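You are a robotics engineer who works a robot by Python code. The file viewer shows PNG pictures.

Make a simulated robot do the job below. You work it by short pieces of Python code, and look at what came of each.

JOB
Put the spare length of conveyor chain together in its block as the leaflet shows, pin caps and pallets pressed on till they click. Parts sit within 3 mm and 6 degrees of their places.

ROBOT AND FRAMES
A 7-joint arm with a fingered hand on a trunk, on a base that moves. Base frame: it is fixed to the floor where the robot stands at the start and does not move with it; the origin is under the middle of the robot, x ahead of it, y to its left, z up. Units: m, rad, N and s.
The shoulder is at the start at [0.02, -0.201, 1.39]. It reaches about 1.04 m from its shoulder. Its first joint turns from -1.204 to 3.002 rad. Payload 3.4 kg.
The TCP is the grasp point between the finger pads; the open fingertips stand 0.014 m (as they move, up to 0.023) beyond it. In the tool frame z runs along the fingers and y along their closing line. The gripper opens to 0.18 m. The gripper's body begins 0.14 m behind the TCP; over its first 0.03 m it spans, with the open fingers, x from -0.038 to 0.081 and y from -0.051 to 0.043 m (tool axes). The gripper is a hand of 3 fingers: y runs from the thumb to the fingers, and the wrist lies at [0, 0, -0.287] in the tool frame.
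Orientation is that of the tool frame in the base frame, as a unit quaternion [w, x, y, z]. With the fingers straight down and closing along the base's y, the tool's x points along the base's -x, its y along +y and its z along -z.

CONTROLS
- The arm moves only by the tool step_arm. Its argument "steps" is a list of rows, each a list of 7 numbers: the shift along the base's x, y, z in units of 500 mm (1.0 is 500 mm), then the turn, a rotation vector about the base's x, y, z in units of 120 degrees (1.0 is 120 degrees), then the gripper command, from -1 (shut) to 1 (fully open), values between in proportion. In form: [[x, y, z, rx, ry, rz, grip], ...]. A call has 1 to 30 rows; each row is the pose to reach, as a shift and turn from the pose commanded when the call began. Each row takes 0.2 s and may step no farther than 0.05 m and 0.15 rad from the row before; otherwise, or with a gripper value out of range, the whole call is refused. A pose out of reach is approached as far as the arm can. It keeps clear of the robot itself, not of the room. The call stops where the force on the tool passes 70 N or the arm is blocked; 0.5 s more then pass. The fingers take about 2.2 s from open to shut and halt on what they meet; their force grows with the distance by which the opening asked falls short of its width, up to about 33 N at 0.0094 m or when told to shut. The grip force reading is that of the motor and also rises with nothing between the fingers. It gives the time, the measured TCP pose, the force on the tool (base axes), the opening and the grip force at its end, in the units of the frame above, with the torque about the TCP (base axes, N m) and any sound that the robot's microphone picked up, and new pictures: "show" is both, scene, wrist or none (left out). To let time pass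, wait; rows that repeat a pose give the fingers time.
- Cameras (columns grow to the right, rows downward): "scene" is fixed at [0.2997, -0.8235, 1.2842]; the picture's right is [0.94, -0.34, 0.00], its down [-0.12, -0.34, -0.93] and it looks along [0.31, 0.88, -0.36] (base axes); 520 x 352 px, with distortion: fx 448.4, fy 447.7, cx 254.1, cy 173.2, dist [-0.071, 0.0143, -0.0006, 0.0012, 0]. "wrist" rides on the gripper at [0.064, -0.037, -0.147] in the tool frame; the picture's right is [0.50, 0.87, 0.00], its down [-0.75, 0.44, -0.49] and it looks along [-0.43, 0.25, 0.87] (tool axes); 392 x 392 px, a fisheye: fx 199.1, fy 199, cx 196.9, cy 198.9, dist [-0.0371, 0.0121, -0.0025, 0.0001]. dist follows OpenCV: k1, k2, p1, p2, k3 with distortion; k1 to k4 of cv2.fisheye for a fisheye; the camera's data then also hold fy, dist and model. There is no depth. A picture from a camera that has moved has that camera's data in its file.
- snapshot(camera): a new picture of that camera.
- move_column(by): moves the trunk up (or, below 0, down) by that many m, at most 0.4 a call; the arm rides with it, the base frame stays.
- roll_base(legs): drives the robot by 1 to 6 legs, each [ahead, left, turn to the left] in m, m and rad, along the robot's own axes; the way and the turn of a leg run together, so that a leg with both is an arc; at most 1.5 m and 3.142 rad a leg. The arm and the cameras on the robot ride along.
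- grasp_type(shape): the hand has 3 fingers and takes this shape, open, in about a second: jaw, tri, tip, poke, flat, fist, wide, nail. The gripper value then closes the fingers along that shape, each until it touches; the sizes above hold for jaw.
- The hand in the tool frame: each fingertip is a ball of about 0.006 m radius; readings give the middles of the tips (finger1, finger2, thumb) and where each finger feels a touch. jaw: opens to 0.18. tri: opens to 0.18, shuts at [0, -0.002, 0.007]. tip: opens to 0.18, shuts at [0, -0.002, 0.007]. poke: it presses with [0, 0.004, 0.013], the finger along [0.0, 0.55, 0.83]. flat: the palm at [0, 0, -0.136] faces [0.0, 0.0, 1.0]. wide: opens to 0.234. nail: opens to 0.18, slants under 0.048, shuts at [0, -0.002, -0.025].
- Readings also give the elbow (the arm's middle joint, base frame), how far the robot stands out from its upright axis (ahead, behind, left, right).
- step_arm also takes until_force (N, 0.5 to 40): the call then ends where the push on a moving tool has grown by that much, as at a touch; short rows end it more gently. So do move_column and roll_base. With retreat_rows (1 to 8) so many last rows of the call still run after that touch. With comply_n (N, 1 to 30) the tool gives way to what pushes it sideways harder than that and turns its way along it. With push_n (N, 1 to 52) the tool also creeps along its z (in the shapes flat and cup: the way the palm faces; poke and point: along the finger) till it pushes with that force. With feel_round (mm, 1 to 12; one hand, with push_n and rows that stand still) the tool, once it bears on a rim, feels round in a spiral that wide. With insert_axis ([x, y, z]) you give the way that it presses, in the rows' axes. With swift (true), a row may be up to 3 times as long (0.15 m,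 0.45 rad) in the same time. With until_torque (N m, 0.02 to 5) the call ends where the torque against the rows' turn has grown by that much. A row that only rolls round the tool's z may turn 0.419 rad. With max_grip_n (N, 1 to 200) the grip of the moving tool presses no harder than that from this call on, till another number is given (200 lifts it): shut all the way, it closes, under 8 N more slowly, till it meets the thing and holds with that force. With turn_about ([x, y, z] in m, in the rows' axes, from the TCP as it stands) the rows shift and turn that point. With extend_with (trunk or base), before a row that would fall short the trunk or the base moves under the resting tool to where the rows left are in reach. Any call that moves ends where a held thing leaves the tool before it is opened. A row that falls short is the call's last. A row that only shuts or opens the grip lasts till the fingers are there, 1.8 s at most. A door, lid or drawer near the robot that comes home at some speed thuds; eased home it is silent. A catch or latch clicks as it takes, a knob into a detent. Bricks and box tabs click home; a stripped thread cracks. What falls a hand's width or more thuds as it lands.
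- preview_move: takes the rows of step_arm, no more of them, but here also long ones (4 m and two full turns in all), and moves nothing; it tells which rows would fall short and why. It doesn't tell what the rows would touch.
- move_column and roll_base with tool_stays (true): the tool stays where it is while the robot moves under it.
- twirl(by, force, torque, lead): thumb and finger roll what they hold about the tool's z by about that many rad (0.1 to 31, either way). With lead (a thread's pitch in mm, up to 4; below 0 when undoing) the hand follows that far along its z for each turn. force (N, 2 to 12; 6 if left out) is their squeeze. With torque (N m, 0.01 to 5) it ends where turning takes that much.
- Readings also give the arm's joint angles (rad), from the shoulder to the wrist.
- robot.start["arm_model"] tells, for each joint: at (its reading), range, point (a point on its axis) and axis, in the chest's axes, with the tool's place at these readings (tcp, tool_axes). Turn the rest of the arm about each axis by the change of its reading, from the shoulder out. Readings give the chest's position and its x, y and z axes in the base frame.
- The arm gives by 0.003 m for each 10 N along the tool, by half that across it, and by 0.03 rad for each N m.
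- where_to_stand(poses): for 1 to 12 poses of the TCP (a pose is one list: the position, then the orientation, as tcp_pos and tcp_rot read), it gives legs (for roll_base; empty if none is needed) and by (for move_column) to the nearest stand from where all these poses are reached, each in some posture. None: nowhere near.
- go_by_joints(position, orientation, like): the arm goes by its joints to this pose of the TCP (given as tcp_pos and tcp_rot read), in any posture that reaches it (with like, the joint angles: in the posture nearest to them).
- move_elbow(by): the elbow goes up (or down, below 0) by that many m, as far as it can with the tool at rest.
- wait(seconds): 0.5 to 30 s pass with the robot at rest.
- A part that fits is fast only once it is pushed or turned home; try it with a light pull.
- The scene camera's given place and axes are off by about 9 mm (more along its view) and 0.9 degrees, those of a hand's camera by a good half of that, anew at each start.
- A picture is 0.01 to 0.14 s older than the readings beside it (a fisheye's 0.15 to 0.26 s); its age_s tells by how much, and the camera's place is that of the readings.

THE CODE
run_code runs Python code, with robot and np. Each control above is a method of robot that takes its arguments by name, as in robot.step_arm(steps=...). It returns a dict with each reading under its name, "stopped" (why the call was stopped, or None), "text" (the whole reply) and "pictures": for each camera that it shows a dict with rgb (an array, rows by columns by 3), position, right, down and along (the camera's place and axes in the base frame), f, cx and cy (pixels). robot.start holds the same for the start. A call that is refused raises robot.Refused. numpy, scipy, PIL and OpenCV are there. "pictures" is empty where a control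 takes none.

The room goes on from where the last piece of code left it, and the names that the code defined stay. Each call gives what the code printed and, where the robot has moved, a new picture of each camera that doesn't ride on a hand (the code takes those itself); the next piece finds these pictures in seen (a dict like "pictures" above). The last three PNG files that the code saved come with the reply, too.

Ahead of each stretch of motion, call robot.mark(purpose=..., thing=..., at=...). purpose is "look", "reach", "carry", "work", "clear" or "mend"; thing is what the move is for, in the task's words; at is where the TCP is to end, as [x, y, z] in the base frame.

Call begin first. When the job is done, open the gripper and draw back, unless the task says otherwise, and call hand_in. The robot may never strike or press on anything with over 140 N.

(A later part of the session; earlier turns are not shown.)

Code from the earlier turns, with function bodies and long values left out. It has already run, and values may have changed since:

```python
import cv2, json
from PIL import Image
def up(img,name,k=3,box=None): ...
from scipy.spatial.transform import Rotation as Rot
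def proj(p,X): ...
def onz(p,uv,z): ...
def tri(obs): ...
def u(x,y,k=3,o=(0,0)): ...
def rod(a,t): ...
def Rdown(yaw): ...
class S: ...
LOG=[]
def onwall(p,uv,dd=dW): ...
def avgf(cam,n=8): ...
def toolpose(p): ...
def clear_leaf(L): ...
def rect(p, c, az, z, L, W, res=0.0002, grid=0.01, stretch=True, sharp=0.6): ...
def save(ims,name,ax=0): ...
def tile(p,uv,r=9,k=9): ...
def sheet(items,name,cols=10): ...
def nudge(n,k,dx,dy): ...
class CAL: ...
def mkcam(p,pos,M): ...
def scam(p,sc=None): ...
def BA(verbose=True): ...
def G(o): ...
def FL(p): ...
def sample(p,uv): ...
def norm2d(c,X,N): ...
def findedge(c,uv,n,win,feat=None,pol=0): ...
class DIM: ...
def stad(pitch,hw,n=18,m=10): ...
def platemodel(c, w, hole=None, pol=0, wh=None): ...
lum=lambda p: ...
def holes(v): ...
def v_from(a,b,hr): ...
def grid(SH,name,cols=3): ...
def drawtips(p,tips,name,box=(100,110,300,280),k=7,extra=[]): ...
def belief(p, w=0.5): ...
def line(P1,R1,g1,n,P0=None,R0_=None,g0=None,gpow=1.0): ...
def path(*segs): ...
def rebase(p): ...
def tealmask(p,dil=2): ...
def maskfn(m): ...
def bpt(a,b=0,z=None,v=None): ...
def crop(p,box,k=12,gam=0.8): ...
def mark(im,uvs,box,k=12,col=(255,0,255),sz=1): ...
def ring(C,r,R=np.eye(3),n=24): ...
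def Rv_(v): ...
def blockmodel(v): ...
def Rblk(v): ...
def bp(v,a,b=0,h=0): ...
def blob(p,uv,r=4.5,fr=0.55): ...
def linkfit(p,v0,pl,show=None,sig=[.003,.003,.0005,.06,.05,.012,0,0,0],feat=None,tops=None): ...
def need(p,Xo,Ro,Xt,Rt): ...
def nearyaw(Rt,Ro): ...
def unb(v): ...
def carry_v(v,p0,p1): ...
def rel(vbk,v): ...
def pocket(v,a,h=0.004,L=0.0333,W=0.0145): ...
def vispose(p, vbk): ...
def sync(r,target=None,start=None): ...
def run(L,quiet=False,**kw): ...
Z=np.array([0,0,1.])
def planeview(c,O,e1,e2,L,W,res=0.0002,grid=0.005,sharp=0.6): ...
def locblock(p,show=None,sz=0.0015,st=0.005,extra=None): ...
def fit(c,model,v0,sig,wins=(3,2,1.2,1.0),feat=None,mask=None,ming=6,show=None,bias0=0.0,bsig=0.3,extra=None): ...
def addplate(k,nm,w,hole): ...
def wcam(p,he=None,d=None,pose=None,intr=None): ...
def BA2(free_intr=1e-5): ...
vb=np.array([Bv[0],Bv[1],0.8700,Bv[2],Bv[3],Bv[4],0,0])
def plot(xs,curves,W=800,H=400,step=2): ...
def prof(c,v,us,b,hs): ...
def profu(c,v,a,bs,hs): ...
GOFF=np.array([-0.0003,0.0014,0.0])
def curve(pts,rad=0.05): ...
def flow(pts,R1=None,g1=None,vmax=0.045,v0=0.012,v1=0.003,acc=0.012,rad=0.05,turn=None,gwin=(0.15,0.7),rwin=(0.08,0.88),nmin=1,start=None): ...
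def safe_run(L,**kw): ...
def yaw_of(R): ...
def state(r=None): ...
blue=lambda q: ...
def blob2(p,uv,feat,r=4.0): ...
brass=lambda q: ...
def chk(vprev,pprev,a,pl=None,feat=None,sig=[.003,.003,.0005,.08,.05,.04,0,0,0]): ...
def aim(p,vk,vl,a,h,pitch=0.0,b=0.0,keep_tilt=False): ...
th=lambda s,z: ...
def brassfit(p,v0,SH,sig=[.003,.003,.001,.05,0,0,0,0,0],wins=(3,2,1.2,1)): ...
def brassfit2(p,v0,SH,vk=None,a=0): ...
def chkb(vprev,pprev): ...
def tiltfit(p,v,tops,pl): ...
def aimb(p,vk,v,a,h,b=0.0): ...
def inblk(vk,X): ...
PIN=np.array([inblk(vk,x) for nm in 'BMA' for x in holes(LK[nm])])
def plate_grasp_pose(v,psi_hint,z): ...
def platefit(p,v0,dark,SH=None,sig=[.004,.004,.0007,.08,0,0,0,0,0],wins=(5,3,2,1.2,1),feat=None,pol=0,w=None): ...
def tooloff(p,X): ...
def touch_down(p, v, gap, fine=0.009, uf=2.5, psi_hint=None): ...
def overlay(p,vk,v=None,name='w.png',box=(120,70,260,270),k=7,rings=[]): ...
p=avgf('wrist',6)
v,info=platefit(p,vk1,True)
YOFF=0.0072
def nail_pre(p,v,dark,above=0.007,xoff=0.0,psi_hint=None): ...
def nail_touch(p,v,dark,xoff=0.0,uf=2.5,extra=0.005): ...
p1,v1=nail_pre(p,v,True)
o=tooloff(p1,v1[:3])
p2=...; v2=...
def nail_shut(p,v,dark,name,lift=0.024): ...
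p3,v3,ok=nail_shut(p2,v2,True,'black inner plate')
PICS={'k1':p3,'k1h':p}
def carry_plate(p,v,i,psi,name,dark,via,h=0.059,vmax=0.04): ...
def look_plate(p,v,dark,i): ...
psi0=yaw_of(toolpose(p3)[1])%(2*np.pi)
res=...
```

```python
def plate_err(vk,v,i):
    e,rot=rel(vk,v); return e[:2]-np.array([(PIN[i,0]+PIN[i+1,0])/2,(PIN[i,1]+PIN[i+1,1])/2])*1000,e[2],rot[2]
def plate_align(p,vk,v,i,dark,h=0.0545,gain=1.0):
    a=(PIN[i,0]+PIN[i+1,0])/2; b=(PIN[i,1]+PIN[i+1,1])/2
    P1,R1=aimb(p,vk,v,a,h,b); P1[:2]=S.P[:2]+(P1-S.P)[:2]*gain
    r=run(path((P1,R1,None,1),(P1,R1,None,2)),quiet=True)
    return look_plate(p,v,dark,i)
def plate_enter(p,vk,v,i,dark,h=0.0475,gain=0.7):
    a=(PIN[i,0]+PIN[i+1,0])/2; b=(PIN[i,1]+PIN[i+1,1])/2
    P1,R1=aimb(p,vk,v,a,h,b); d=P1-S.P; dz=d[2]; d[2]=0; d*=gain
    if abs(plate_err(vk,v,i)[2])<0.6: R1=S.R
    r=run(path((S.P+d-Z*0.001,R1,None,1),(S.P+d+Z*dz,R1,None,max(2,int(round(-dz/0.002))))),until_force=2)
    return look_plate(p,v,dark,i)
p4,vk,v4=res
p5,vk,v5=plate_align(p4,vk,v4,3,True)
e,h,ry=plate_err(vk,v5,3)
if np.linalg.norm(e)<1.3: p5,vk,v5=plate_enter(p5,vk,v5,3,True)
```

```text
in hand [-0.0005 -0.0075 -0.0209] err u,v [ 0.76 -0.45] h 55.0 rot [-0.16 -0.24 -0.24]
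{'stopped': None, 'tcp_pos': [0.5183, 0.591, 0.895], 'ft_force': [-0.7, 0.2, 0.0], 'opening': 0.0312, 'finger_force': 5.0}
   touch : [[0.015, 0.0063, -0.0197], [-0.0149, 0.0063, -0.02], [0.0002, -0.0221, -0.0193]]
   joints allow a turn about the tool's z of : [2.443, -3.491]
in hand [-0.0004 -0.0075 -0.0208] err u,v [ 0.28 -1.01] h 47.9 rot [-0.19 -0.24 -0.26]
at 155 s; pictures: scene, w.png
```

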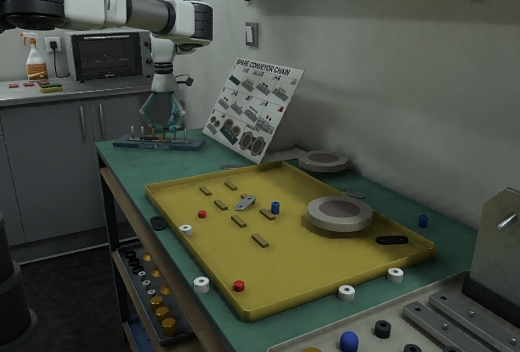

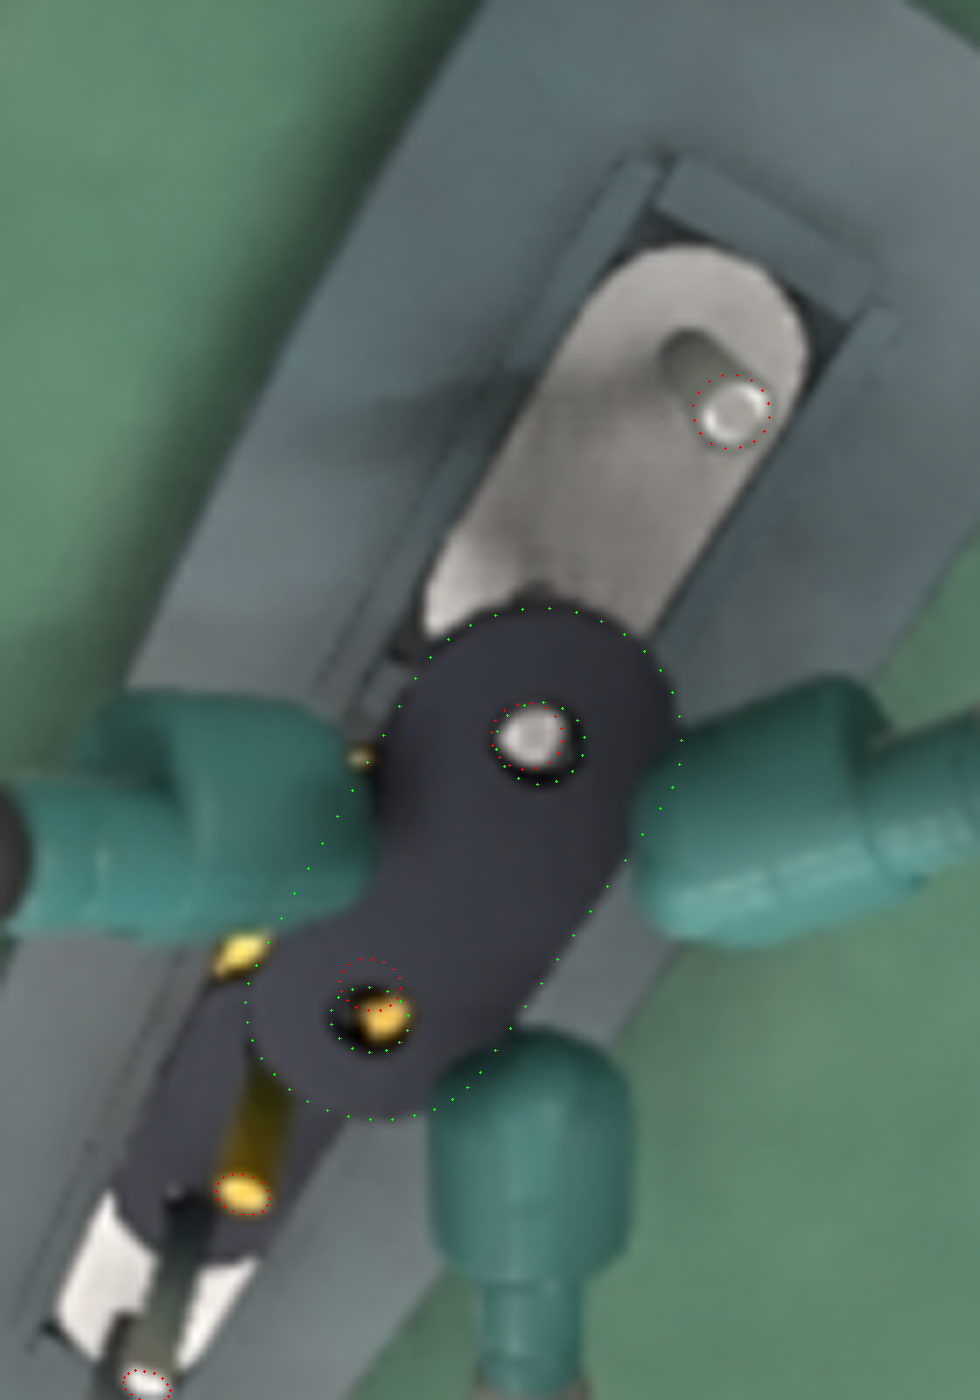

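```python
def plate_down(p,vk,v,i,dark,hend,gain=0.8,uf=3):
    e,h,ry=plate_err(vk,v,i); d=-Rblk(vk)[:,:2]@e/1000*gain; d[2]=0; h/=1000
    P0=S.P+d; dz=h-hend; segs=[(P0-Z*0.002,S.R,None,1),(P0-Z*min(0.010,dz-0.002),S.R,None,3)]
    if dz>0.016: segs.append((P0-Z*(dz-0.004),S.R,None,int(np.ceil((dz-0.014)/0.005))))
    segs.append((P0-Z*(dz+0.004),S.R,None,4))
    r=run(path(*segs),until_force=uf)
    return look_plate(p,v,dark,i)
p6,vk,v6=plate_down(p5,vk,v5,3,True,0.009)
```

```text
{'stopped': "stopped in row 13: the force on the tool changed by as much as was asked; the commanded pose now lies on the row's line, as far along as the tool got", 'tcp_pos': [0.5171, 0.5928, 0.8557], 'ft_force': [0.6, 0.0, -0.1], 'opening': 0.0313, 'finger_force': 4.8}
   touch : [[0.0149, 0.005, -0.02], [-0.0149, 0.0063, -0.0202], [0.0018, -0.0217, -0.019]]
   joints allow a turn about the tool's z of : [2.443, -3.316]
   stopped in row 13 : the force on the tool changed by as much as was asked; the commanded pose now lies on the row's line, as far along as the tool got
in hand [-0.0005 -0.0074 -0.021 ] err u,v [-0.82 -0.12] h 8.1 rot [-0.3  -0.18  0.72]
at 159 s; pictures: scene, w.png
```

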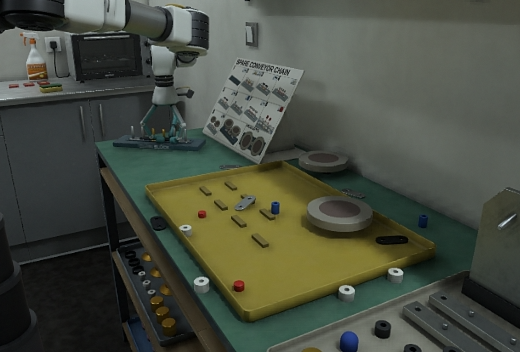

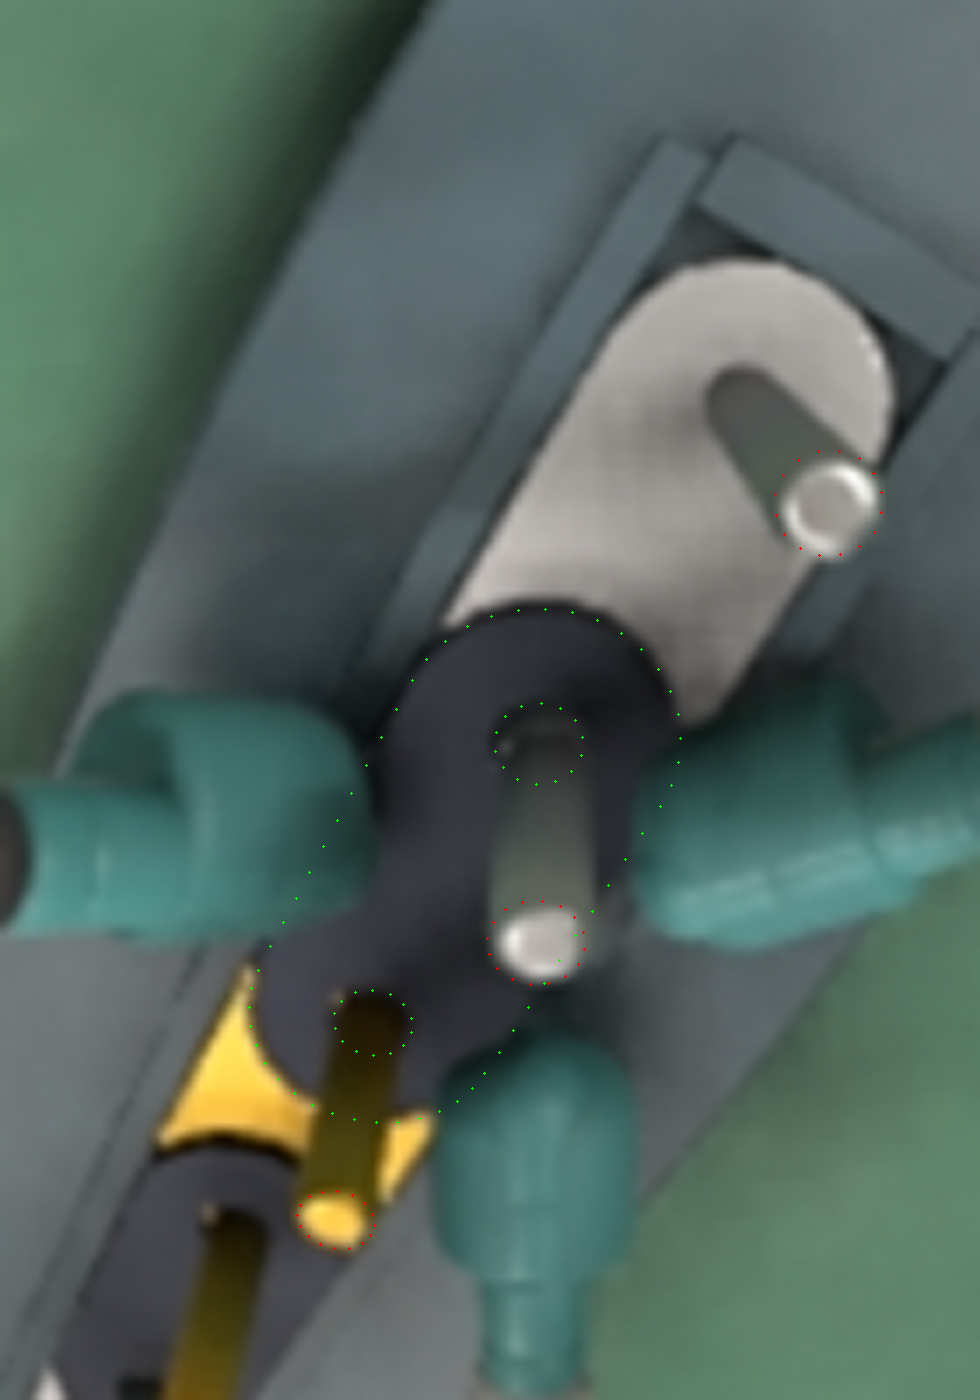

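```python
def release_up(name,o=0.046,z=0.96,toward=None):
    robot.mark(purpose='clear',thing=name,at=[round(S.P[0],3),round(S.P[1],3),z])
    run([(S.P,S.R,G(o))],quiet=True)
def shape(s):
    r=robot.grasp_type(shape=s); S.last=r; S.g=1.0; return r
release_up('black inner plate')
L=path((S.P+Z*0.012,S.R,None,1),(S.P+Z*0.05,S.R,None,2))
L+=flow([S.P+Z*0.085,np.array([0.505,0.53,0.965])],None,v0=0.025,v1=0.012,start=L[-1])
r=run(L)
r=shape('tip')
W1=np.array([0.419,-0.229,0.871]); R1=Rdown(np.radians(157))
Pg=W1-R1@GOFF+Z*0.032
robot.mark(purpose='reach',thing='white roller',at=Pg.round(3).tolist())
L=flow([np.r_[Pg[:2]+[0.005,0.07],0.945],Pg+Z*0.015,Pg],R1,G(0.036),vmax=0.048,gwin=(0.05,0.8)); L+=[L[-1]]*2
r=safe_run(L); print(r['fingertips'])
p=avgf('wrist',6); PICS['wh1']=p; up(p['rgb'],'full.png',3)
ps=avgf('scene',8); up(ps['rgb'],'s.png',7,(140,190,310,330))
```

```text
{'stopped': None, 'tcp_pos': [0.5079, 0.5275, 0.9643], 'ft_force': [0.0, 0.3, 0.6], 'opening': 0.046, 'finger_force': 0.0}
   joints allow a turn about the tool's z of : [2.269, -3.491]
{'stopped': None, 'tcp_pos': [0.4199, -0.2278, 0.9027], 'ft_force': [-0.5, 0.5, -0.4], 'opening': 0.0362, 'finger_force': 0.0}
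   mean force : [0.02, 0.07, 0.0]
   joints allow a turn about the tool's z of : [5.934, -1.92]
[[0.0212, 0.0118, 0.0068], [-0.0205, 0.0114, 0.007], [-0.0005, -0.0242, 0.0071]]
at 169 s; pictures: scene, full.png, s.png
```

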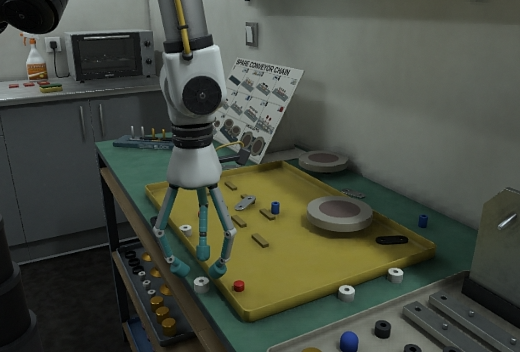

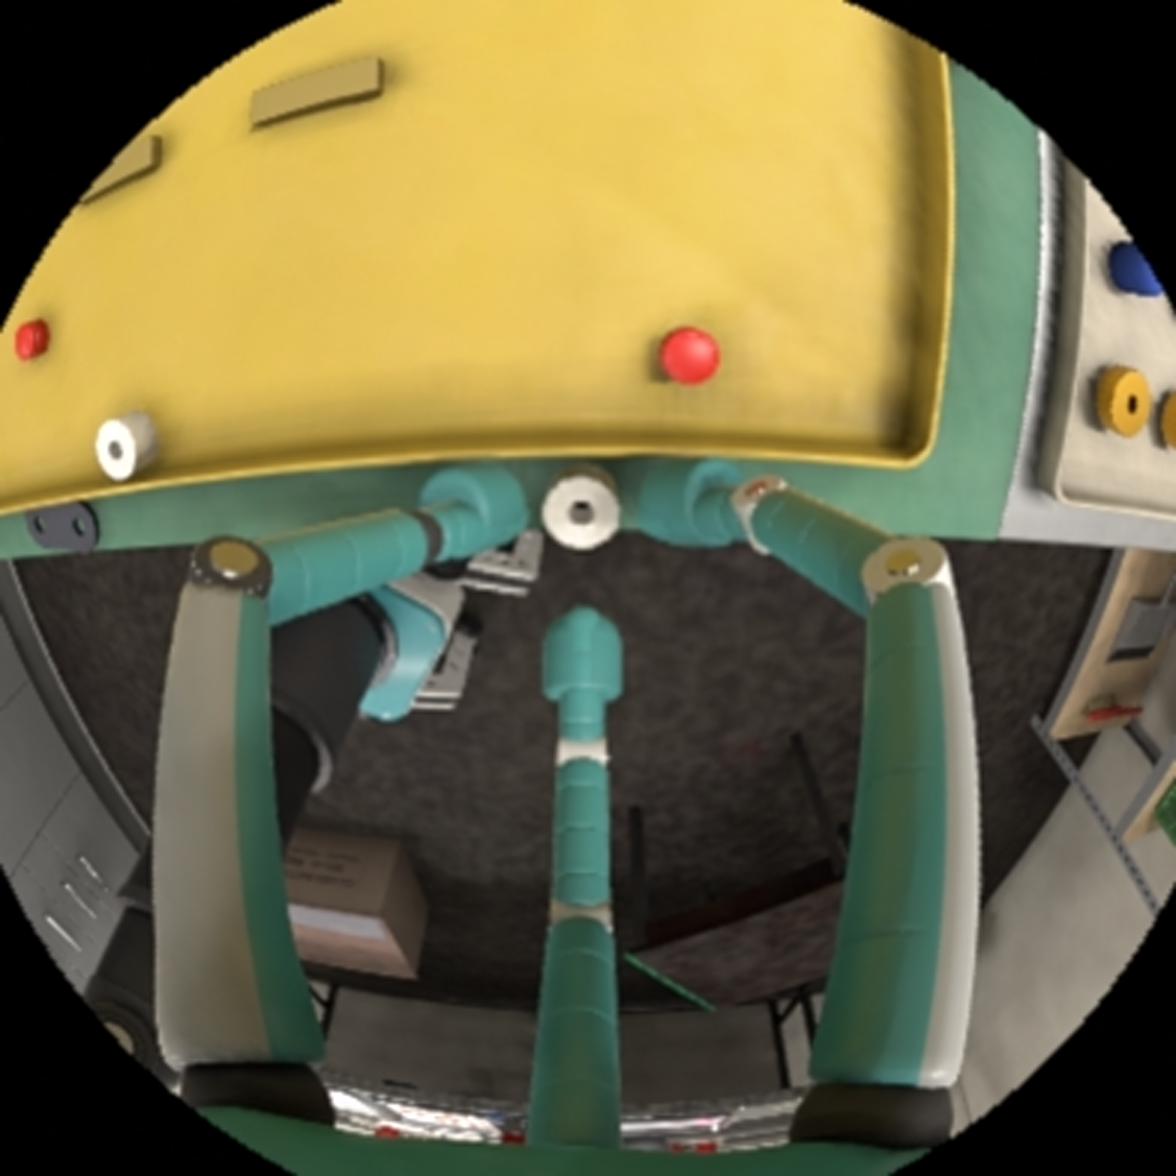

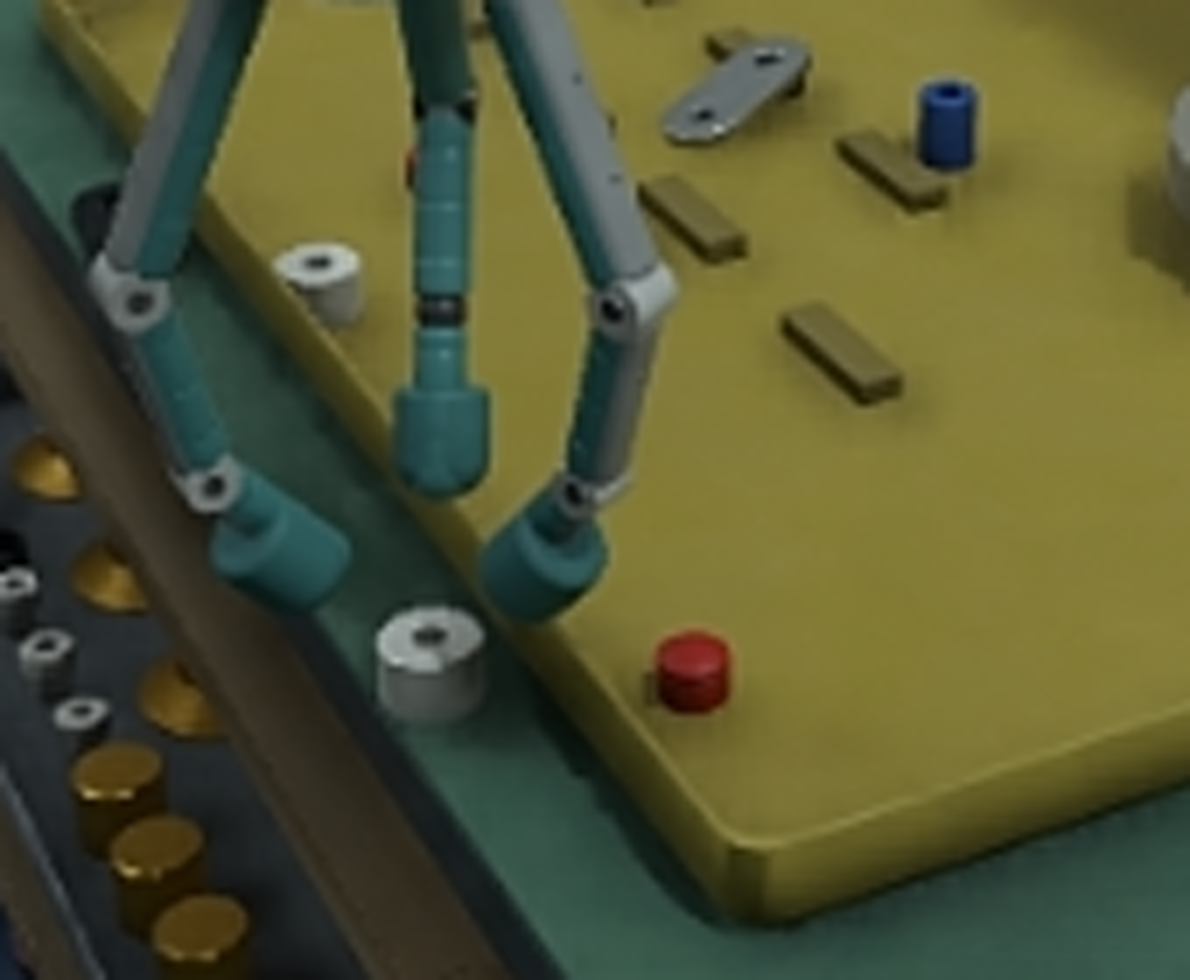

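```python
ps=avgf('scene',16); cs=scam(ps); P,R=toolpose(p)
box=(160,245,240,305); k=15
im=crop(ps,box,k)
im=np.ascontiguousarray(im)
for t in S.last['fingertips']:
    Xw=P+R@(np.array(t)+GOFF*[1,1,0]); uv=proj(cs,Xw); rr=0.006/np.linalg.norm(Xw-cs['position'])*448*k
    cv2.circle(im,tuple(int(round((a-b+.5)*k-.5)) for a,b in zip(uv,box[:2])),int(rr),(255,0,0),1); print(rr/k)
Image.fromarray(im).save('s.png')
up(p['rgb'],'w.png',9,(130,130,260,250))
print(GOFF)
```

```text
3.7067463345976543
3.670620876927773
3.544194115710827
[-0.0003  0.0014  0.    ]
at 169 s; pictures: s.png, w.png
```

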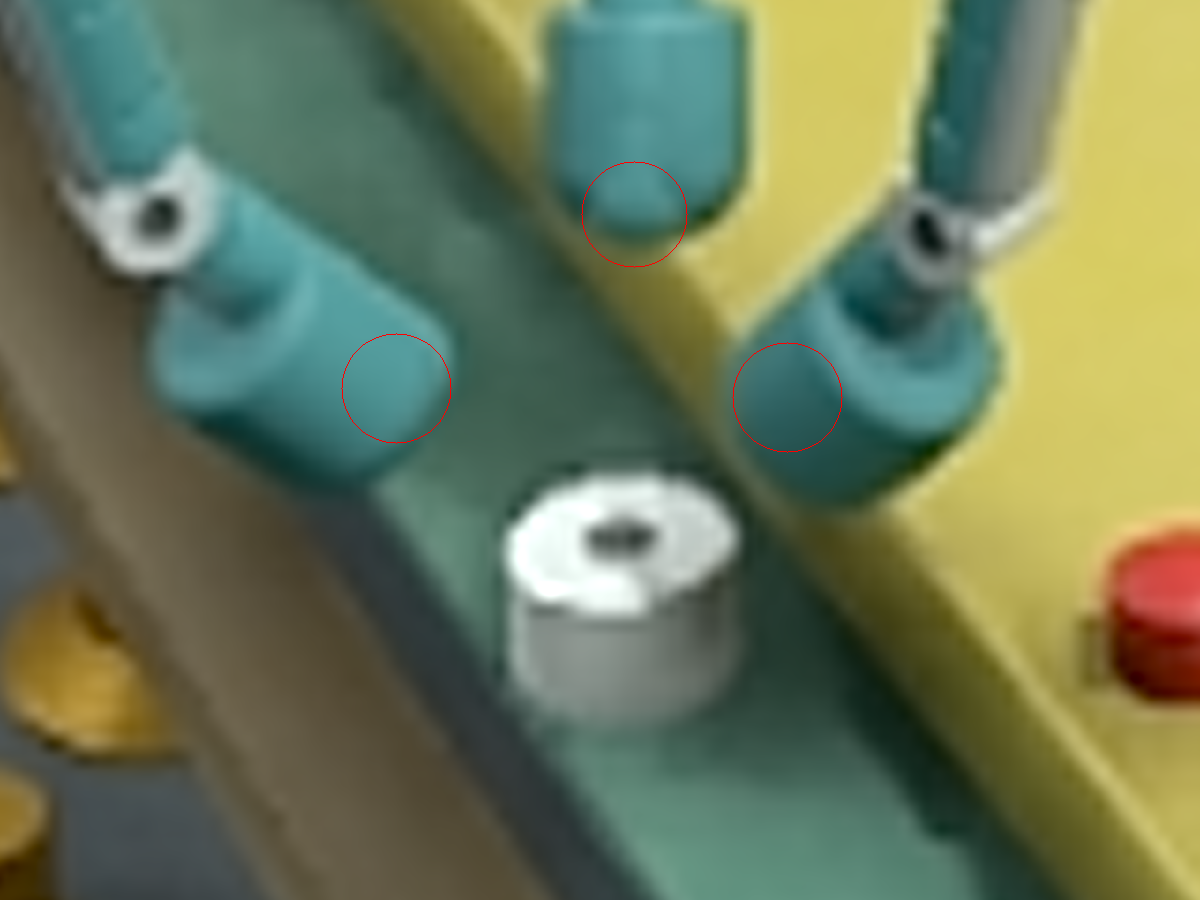

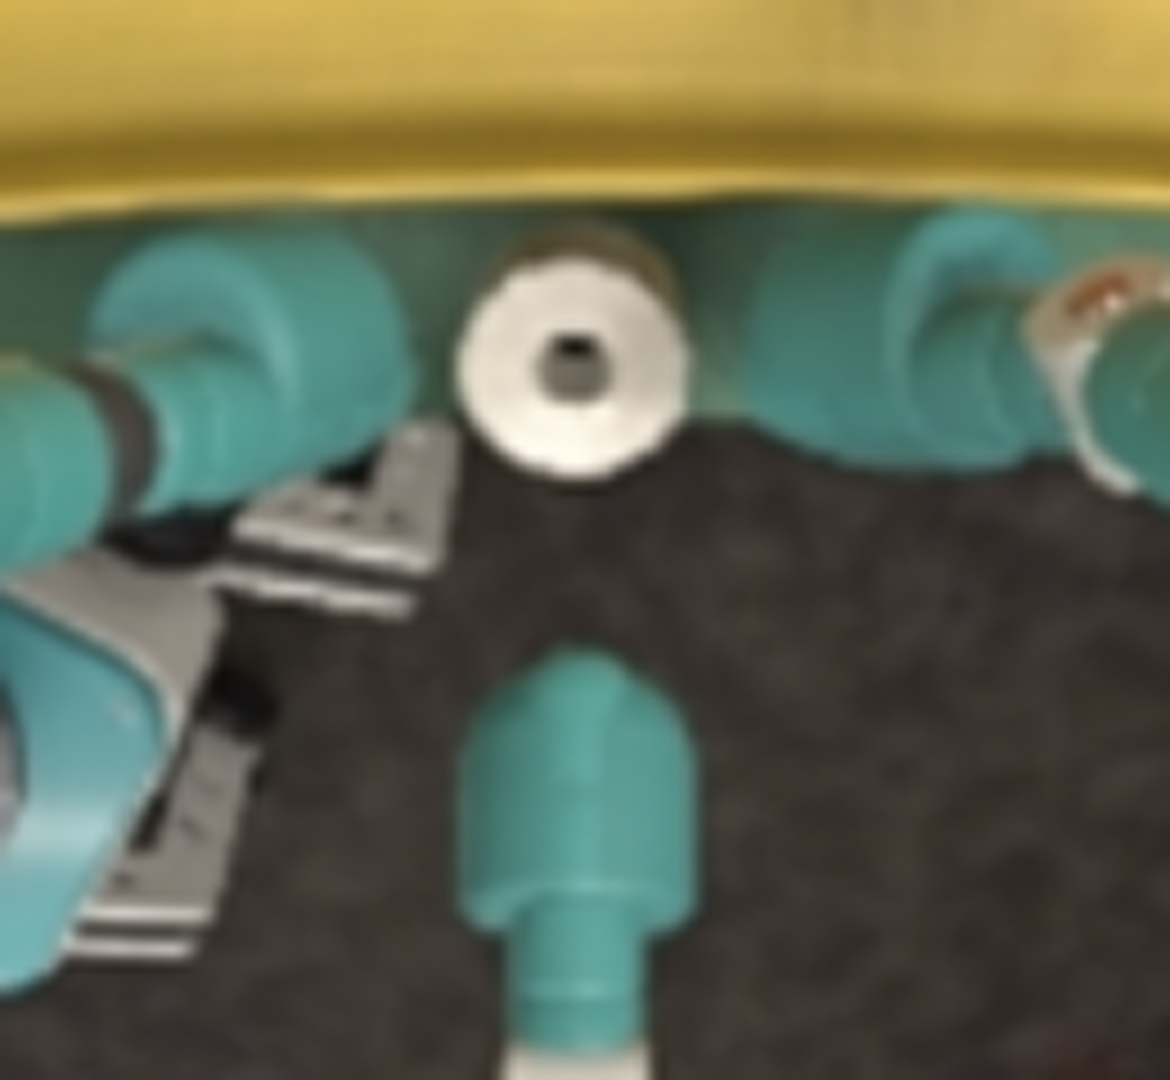

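```python
import re
out=[]
for t in LOG:
    m=re.search(r'time: ([\d.]+)',t); s=re.search(r'shape: (\w+)',t); o=re.search(r'opening: ([\d.-]+)',t); tc=re.search(r'touch: (.*)',t)
    out.append((m and m.group(1),s and s.group(1),o and o.group(1),tc and tc.group(1)))
for o in out: print(o)
names=[k for k,v in globals().items() if isinstance(v,dict) and 'rgb' in v and getattr(v['rgb'],'shape',None)==(392,392,3)]
print(names)
```

```text
('2.2', 'jaw', '0.1796', None)
('10.8', 'jaw', '0.1796', None)
('14.6', 'jaw', '0.1796', None)
('17.6', 'nail', '0.0712', None)
('19.8', 'nail', '0.0779', '[[0.0492, 0.0259, -0.0005], -, -]')
('21.4', 'nail', '0.0592', None)
('25.0', 'tip', '0.0245', None)
('26.5', 'tip', '0.0263', None)
('28.1', 'tip', '0.0044', '[[0.0033, 0.0025, 0.007], [-0.0031, 0.002, 0.0071], [0.0001, -0.0029, 0.0059]]')
('31.5', 'tip', '0.0043', '[[0.003, 0.0034, 0.0067], [-0.0025, 0.0022, 0.0076], [-0.0005, -0.0033, 0.0064]]')
('32.7', 'tip', '0.0043', '[[0.0026, 0.003, 0.0071], [-0.0028, 0.0031, 0.0067], [-0.0001, -0.0025, 0.0057]]')
('33.7', 'tip', '0.0037', '[[0.0023, 0.0017, 0.0067], [-0.0035, 0.0018, 0.007], [-0.0004, -0.0039, 0.0071]]')
('35.1', 'tip', '0.0039', '[[0.0032, 0.0015, 0.0075], [-0.0032, 0.0022, 0.0068], [0.0, -0.0039, 0.0071]]')
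('36.5', 'tip', '0.004', '[[0.0024, 0.0013, 0.0064], [-0.0024, 0.0009, 0.0077], [-0.0001, -0.0045, 0.0068]]')
('37.3', 'tip', '0.0043', '[[0.0029, 0.001, 0.0065], [-0.0032, 0.0019, 0.0074], [0.0006, -0.0052, 0.0072]]')
('38.4', 'tip', '0.0043', '[[0.0027, 0.0011, 0.0059], [-0.0027, 0.0001, 0.0072], [-0.0002, -0.0055, 0.0077]]')
('39.3', 'tip', '0.0048', '[[0.0032, 0.0005, 0.0076], [-0.0027, 0.0015, 0.0064], [-0.0001, -0.0048, 0.006]]')
('40.7', 'tip', '0.005', '[[0.0033, 0.0017, 0.0071], [-0.0034, 0.001, 0.0071], [-0.0001, -0.0049, 0.007]]')
('41.3', 'tip', '0.0048', '[[0.0029, 0.0019, 0.0065], [-0.0034, 0.0011, 0.0064], [-0.0007, -0.0043, 0.0067]]')
('42.3', 'tip', '0.0048', '[[0.0031, 0.0016, 0.0074], [-0.0043, 0.0025, 0.008], [0.0005, -0.0041, 0.0075]]')
('46.2', 'tip', '0.0585', None)
('50.6', 'tip', '0.0291', None)
('52.2', 'tip', '0.0222', None)
('54.0', 'tip', '0.0044', '[[0.002, 0.0012, 0.0056], [-0.0058, 0.0055, 0.0072], [0.0003, -0.0016, 0.0056]]')
('55.7', 'tip', '0.0002', None)
('58.3', 'tip', '0.0345', None)
('60.0', 'tip', '0.0184', None)
('61.3', 'tip', '0.0133', '[[0.0015, 0.0021, 0.0048], [-0.0024, 0.0027, 0.0051], [-0.0001, -0.0035, 0.0038]]')
('62.7', 'tip', '0.0129', '[[0.0029, 0.0014, 0.0049], [-0.0039, 0.0022, 0.0047], [-0.0007, -0.0045, 0.0055]]')
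('68.1', 'tip', '0.0124', '[[0.0023, 0.0014, 0.0053], [-0.0038, 0.0018, 0.0054], [0.0001, -0.0057, 0.0051]]')
('69.0', 'tip', '0.0124', '[[0.0022, 0.0009, 0.0053], [-0.0043, 0.0007, 0.0051], [-0.0001, -0.0063, 0.0047]]')
('69.8', 'tip', '0.0125', '[[0.0017, 0.0011, 0.0041], [-0.0046, 0.0013, 0.0047], [0.0, -0.0057, 0.0045]]')
('71.5', 'tip', '0.013', '[[0.0018, 0.0011, 0.0052], [-0.0038, 0.001, 0.0046], [-0.0005, -0.0062, 0.0052]]')
('73.4', 'tip', '0.013', '[[0.0021, 0.0008, 0.0045], [-0.0047, 0.0011, 0.0059], [-0.0016, -0.0058, 0.0043]]')
('75.1', 'tip', '0.0125', '[[0.002, 0.0012, 0.0049], [-0.0045, 0.0012, 0.005], [-0.001, -0.0057, 0.0047]]')
('78.6', 'tip', '0.0491', None)
('82.7', 'tip', '0.0999', None)
('86.7', 'tip', '0.1002', None)
('88.4', 'tip', '0.1002', None)
('91.4', 'tip', '0.0273', None)
('93.0', 'tip', '0.0195', None)
('94.6', 'tip', '0.0107', '[[0.0037, 0.0019, 0.0061], [-0.0029, 0.0018, 0.0047], [0.0, -0.0049, 0.0061]]')
('99.5', 'tip', '0.0106', '[[0.004, 0.0015, 0.0051], [-0.003, 0.0005, 0.0056], [-0.0003, -0.0047, 0.0058]]')
('100.6', 'tip', '0.0107', '[[0.004, 0.0007, 0.0054], [-0.0031, 0.001, 0.0061], [0.001, -0.0046, 0.0051]]')
('102.6', 'tip', '0.0107', '[[0.0034, 0.0008, 0.0053], [-0.0028, 0.0011, 0.0056], [0.0005, -0.0052, 0.0062]]')
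('105.7', 'tip', '0.0558', None)
('109.0', 'tip', '0.0558', None)
('111.7', 'tip', '0.0558', '[-, [-0.0302, 0.0178, 0.0151], -]')
('113.7', 'tip', '0.0339', '[[0.0094, 0.0041, 0.0129], -, [0.0006, -0.0245, 0.0104]]')
('114.8', 'tip', '0.069', None)
('119.0', 'nail', '0.0473', None)
('122.7', 'nail', '0.0477', '[-, -, [-0.0002, -0.03, -0.0179]]')
('124.1', 'nail', '0.0329', '[[0.0147, 0.007, -0.02], [-0.0162, 0.0053, -0.0194], [0.0002, -0.0209, -0.0203]]')
('125.4', 'nail', '0.031', '[[0.0145, 0.0055, -0.0203], [-0.0142, 0.0057, -0.0202], [0.0009, -0.0221, -0.0187]]')
('128.5', 'nail', '0.031', '[[0.0136, 0.0061, -0.0201], [-0.014, 0.0065, -0.0202], [0.0008, -0.0228, -0.0198]]')
('129.3', 'nail', '0.031', '[[0.013, 0.0062, -0.0206], [-0.0141, 0.0064, -0.0198], [0.0013, -0.0214, -0.0198]]')
('130.7', 'nail', '0.031', '[[0.0137, 0.006, -0.0203], [-0.0142, 0.006, -0.0203], [0.0008, -0.0219, -0.0182]]')
('133.9', 'nail', '0.0311', '[[0.0128, 0.0062, -0.0217], [-0.0142, 0.006, -0.0201], [-0.0001, -0.0223, -0.0195]]')
('135.2', 'nail', '0.0452', None)
('141.4', 'nail', '0.045', None)
('142.7', 'nail', '0.045', None)
('144.5', 'nail', '0.0458', '[-, -, [-0.0014, -0.0285, -0.0179]]')
('146.0', 'nail', '0.033', '[[0.0147, 0.0071, -0.0194], [-0.0148, 0.0073, -0.0199], [0.0004, -0.0208, -0.0196]]')
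('147.2', 'nail', '0.0325', '[[0.0151, 0.0054, -0.0203], [-0.0152, 0.0064, -0.0202], [-0.0001, -0.0217, -0.0192]]')
('153.1', 'nail', '0.0312', '[[0.0133, 0.0061, -0.0194], [-0.0149, 0.0061, -0.0182], [-0.0004, -0.0218, -0.0197]]')
('153.8', 'nail', '0.0312', '[[0.014, 0.0061, -0.019], [-0.0154, 0.006, -0.0192], [0.0004, -0.022, -0.0192]]')
('155.4', 'nail', '0.0312', '[[0.015, 0.0063, -0.0197], [-0.0149, 0.0063, -0.02], [0.0002, -0.0221, -0.0193]]')
('158.6', 'nail', '0.0313', '[[0.0149, 0.005, -0.02], [-0.0149, 0.0063, -0.0202], [0.0018, -0.0217, -0.019]]')
('160.0', 'nail', '0.0454', None)
('162.2', 'nail', '0.046', None)
('169.3', 'tip', '0.0362', None)
['pw', 'pw0', 'c', 'pw1', 'pw2', 'pw3', 'p', 'pw4', 'cc', 'c2', 'c4', 'pw5', 'pw6', 'c6', 'pw7', 'pw8', 'pw9', 'pw10', 'pw11', 'pw12', 'pw13', 'pw14', 'pw15', 'pw16', 'pw17', 'pw18', 'pw19', 'pB0', 'pB1', 'pB2', 'pB3', 'pC0', 'pC1', 'pC2', 'pC3', 'pC4', 'pC5', 'pC6', 'pC7', 'pC8', 'pC9', 'pC10', 'pD0', 'pD1', 'pD2', 'pD3', 'pD4', 'pD5', 'pD6', 'pD7', 'pD8', 'pE0', 'pF0', 'pF1', 'pF2', 'pF3', 'p1', 'p2', 'p3', 'p4', 'p5', 'p6', 'p7']
at 169 s; pictures: none, as the robot has not moved
```

```python
def cylmodel(c,hole=True,n=28,pol=0,bottom=False):
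    # v=[x,y,ztop,r,rhole,height,tx,ty]
    def m(v):
        a=np.arange(n)/n*2*np.pi; U=np.c_[np.cos(a),np.sin(a),0*a]; R=Rot.from_rotvec([v[6],v[7],0]).as_matrix(); U=U@R.T
        X=v[:3]+U*v[3]; N=U.copy(); pl=np.full(n,pol)
        if hole:
            U2=U[::2]; X=np.r_[X,v[:3]+U2*v[4]]; N=np.r_[N,-U2]; pl=np.r_[pl,np.full(len(U2),pol)]
        return X,N,pl
    return m
cw=wcam(p)
X=tri([(cw,u(575,368,9,(130,130))),(cs,u(620,538,15,(160,245)))]) if False else None
```

```text
at 169 s; pictures: none, as the robot has not moved
```

```python
X,e=tri([(cw,u(575,368,9,(130,130))),(cs,u(620,538,15,(160,245)))]); print(X,e)
SH=[]
vw,info=fit(cw,cylmodel(cw),[*X,0.013,0.0043,0.018,0,0],[.003,.003,0,.002,.002,0,0,0],show=SH,bsig=0.001); print(vw.round(4),info)
vs,info=fit(cs,cylmodel(cs),[*X,0.013,0.0043,0.018,0,0],[.003,.003,0,.002,.001,0,0,0],show=SH,bsig=0.001); print(vs.round(4),info)
# bottom front of the roller in the scene picture
d=X-cs['position']; d[2]=0; d/=np.linalg.norm(d)
for h in (0.016,0.018,0.020): print(h,(proj(cs,vs[:3]-d*0.013-Z*h)-[160,245]+.5)*15)
# rim top line: wrist (outer edge) and scene (bright line)
A=[u(100,215,9,(130,130)),u(580,198,9,(130,130)),u(1100,208,9,(130,130))]
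B=[u(900,518,15,(160,245)),u(1190,850,15,(160,245)),u(470,10,15,(160,245))]
for z in (0.870,0.873,0.876):
    a=np.array([onz(cw,q,z) for q in A]); b=np.array([onz(cs,q,z) for q in B])
    fa=np.polyfit(a[:,1],a[:,0],1); fb=np.polyfit(b[:,1],b[:,0],1); print(z,np.polyval(fa,X[1]).round(4),np.polyval(fb,X[1]).round(4),fa[0].round(3),fb[0].round(3))
save(SH,'f.png',1)
print(tooloff(p,vw[:3]))
```

```text
[ 0.4201 -0.2285  0.8697] [0.6, 0.6]
[ 0.4204 -0.2286  0.8697  0.0124  0.0041  0.018   0.      0.    ] {'n': 42, 'N': 42, 'med': 0.15, 'inl': 1.0, 'bias': 0.0}
[ 0.4195 -0.2284  0.8697  0.0123  0.0039  0.018   0.      0.    ] {'n': 42, 'N': 42, 'med': 0.13, 'inl': 0.95, 'bias': 0.0}
0.016 [632.3523 733.5979]
0.018 [633.3493 748.9514]
0.02 [634.3448 764.2711]
0.87 0.4399 0.4485 -0.132 -0.153
0.873 0.4408 0.4467 -0.132 -0.153
0.876 0.4416 0.4449 -0.132 -0.153
[ 0.0007 -0.0016  0.0345]
at 169 s; pictures: f.png
```

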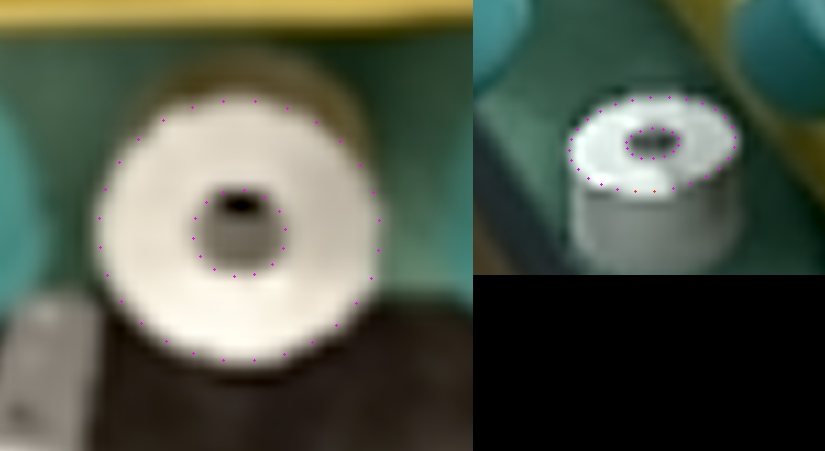

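```python
for i,t in enumerate(LOG):
    if re.search(r'time: (19.8|111.7|113.7|61.3|28.1|94.6|17.6)\b',t):
        print([l for l in t.split('\n') if l.startswith(('time','tcp_pos','ft_force','opening','finger','touch','stopped'))])
a=PICS['k1h']['fl'][150:215,110:180]; b=p2['fl'][150:215,110:180]
save([cv2.resize(x.astype(np.uint8),None,fx=9,fy=9,interpolation=cv2.INTER_CUBIC) for x in (a,b)],'f.png',1)
drawtips(p2,[np.array(t)+GOFF*[1,1,0] for t in [[0.0256, 0.015, -0.025], [-0.0242, 0.0148, -0.0244], [0.0003, -0.0285, -0.0254]]],'w.png',k=6)
drawtips(p,[np.array(t)+GOFF*[1,1,0] for t in S.last['fingertips']],'w2.png',k=6)
```

```text
['time: 17.6', 'tcp_pos: [0.5115, 0.2788, 0.9475]', 'ft_force: [-0.3, 0.6, 0.3]', 'opening: 0.0712', 'finger_force: 0.1', 'fingertips: [[0.0335, 0.0201, 0.0048], [-0.0332, 0.02, 0.0053], [0.0, -0.0422, 0.0061]]']
['time: 19.8', 'tcp_pos: [0.4987, 0.2727, 0.8737]', 'ft_force: [0.1, 0.5, 2.0]', 'opening: 0.0779', 'finger_force: 0.1', 'fingertips: [[0.0375, 0.0222, 0.0072], [-0.0404, 0.0232, 0.0072], [-0.0005, -0.0455, 0.0066]]', 'touch: [[0.0492, 0.0259, -0.0005], -, -]']
['time: 28.1', 'tcp_pos: [0.5892, 0.3417, 0.8847]', 'ft_force: [-0.4, 0.5, -0.5]', 'opening: 0.0044', 'finger_force: 15.4', 'fingertips: [[0.0078, 0.0043, 0.0073], [-0.0071, 0.0047, 0.0075], [-0.0002, -0.0076, 0.0069]]', 'touch: [[0.0033, 0.0025, 0.007], [-0.0031, 0.002, 0.0071], [0.0001, -0.0029, 0.0059]]']
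['time: 61.3', 'tcp_pos: [0.6538, 0.1447, 0.8882]', 'ft_force: [0.2, -0.8, 0.5]', 'opening: 0.0133', 'finger_force: 32.7', 'fingertips: [[0.0052, 0.0043, 0.0049], [-0.0057, 0.0053, 0.0051], [-0.0005, -0.0057, 0.0036]]', 'touch: [[0.0015, 0.0021, 0.0048], [-0.0024, 0.0027, 0.0051], [-0.0001, -0.0035, 0.0038]]']
['time: 94.6', 'tcp_pos: [0.6687, 0.1278, 0.8848]', 'ft_force: [-0.3, 0.3, 0.6]', 'opening: 0.0107', 'finger_force: 14.0', 'fingertips: [[0.0063, 0.004, 0.0059], [-0.0055, 0.0025, 0.0049], [-0.0004, -0.0081, 0.0061]]', 'touch: [[0.0037, 0.0019, 0.0061], [-0.0029, 0.0018, 0.0047], [0.0, -0.0049, 0.0061]]']
['time: 111.7', 'tcp_pos: [0.6028, 0.4173, 0.8643]', 'ft_force: [0.1, -0.2, 1.9]', 'opening: 0.0558', 'finger_force: 0.1', 'fingertips: [[0.0283, 0.0176, 0.0068], [-0.0284, 0.0171, 0.0072], [-0.0002, -0.0341, 0.0076]]', 'touch: [-, [-0.0302, 0.0178, 0.0151], -]', "stopped in row 10: the force on the tool changed by as much as was asked; the commanded pose now lies on the row's line, as far along as the tool got"]
['time: 113.7', 'tcp_pos: [0.6005, 0.4158, 0.8656]', 'ft_force: [-1.1, 0.0, 3.0]', 'opening: 0.0339', 'finger_force: 0.0', 'fingertips: [[0.0094, 0.0054, 0.0076], [-0.0218, 0.0134, 0.0069], [-0.0002, -0.029, 0.0071]]', 'touch: [[0.0094, 0.0041, 0.0129], -, [0.0006, -0.0245, 0.0104]]']
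at 169 s; pictures: f.png, w.png, w2.png
```

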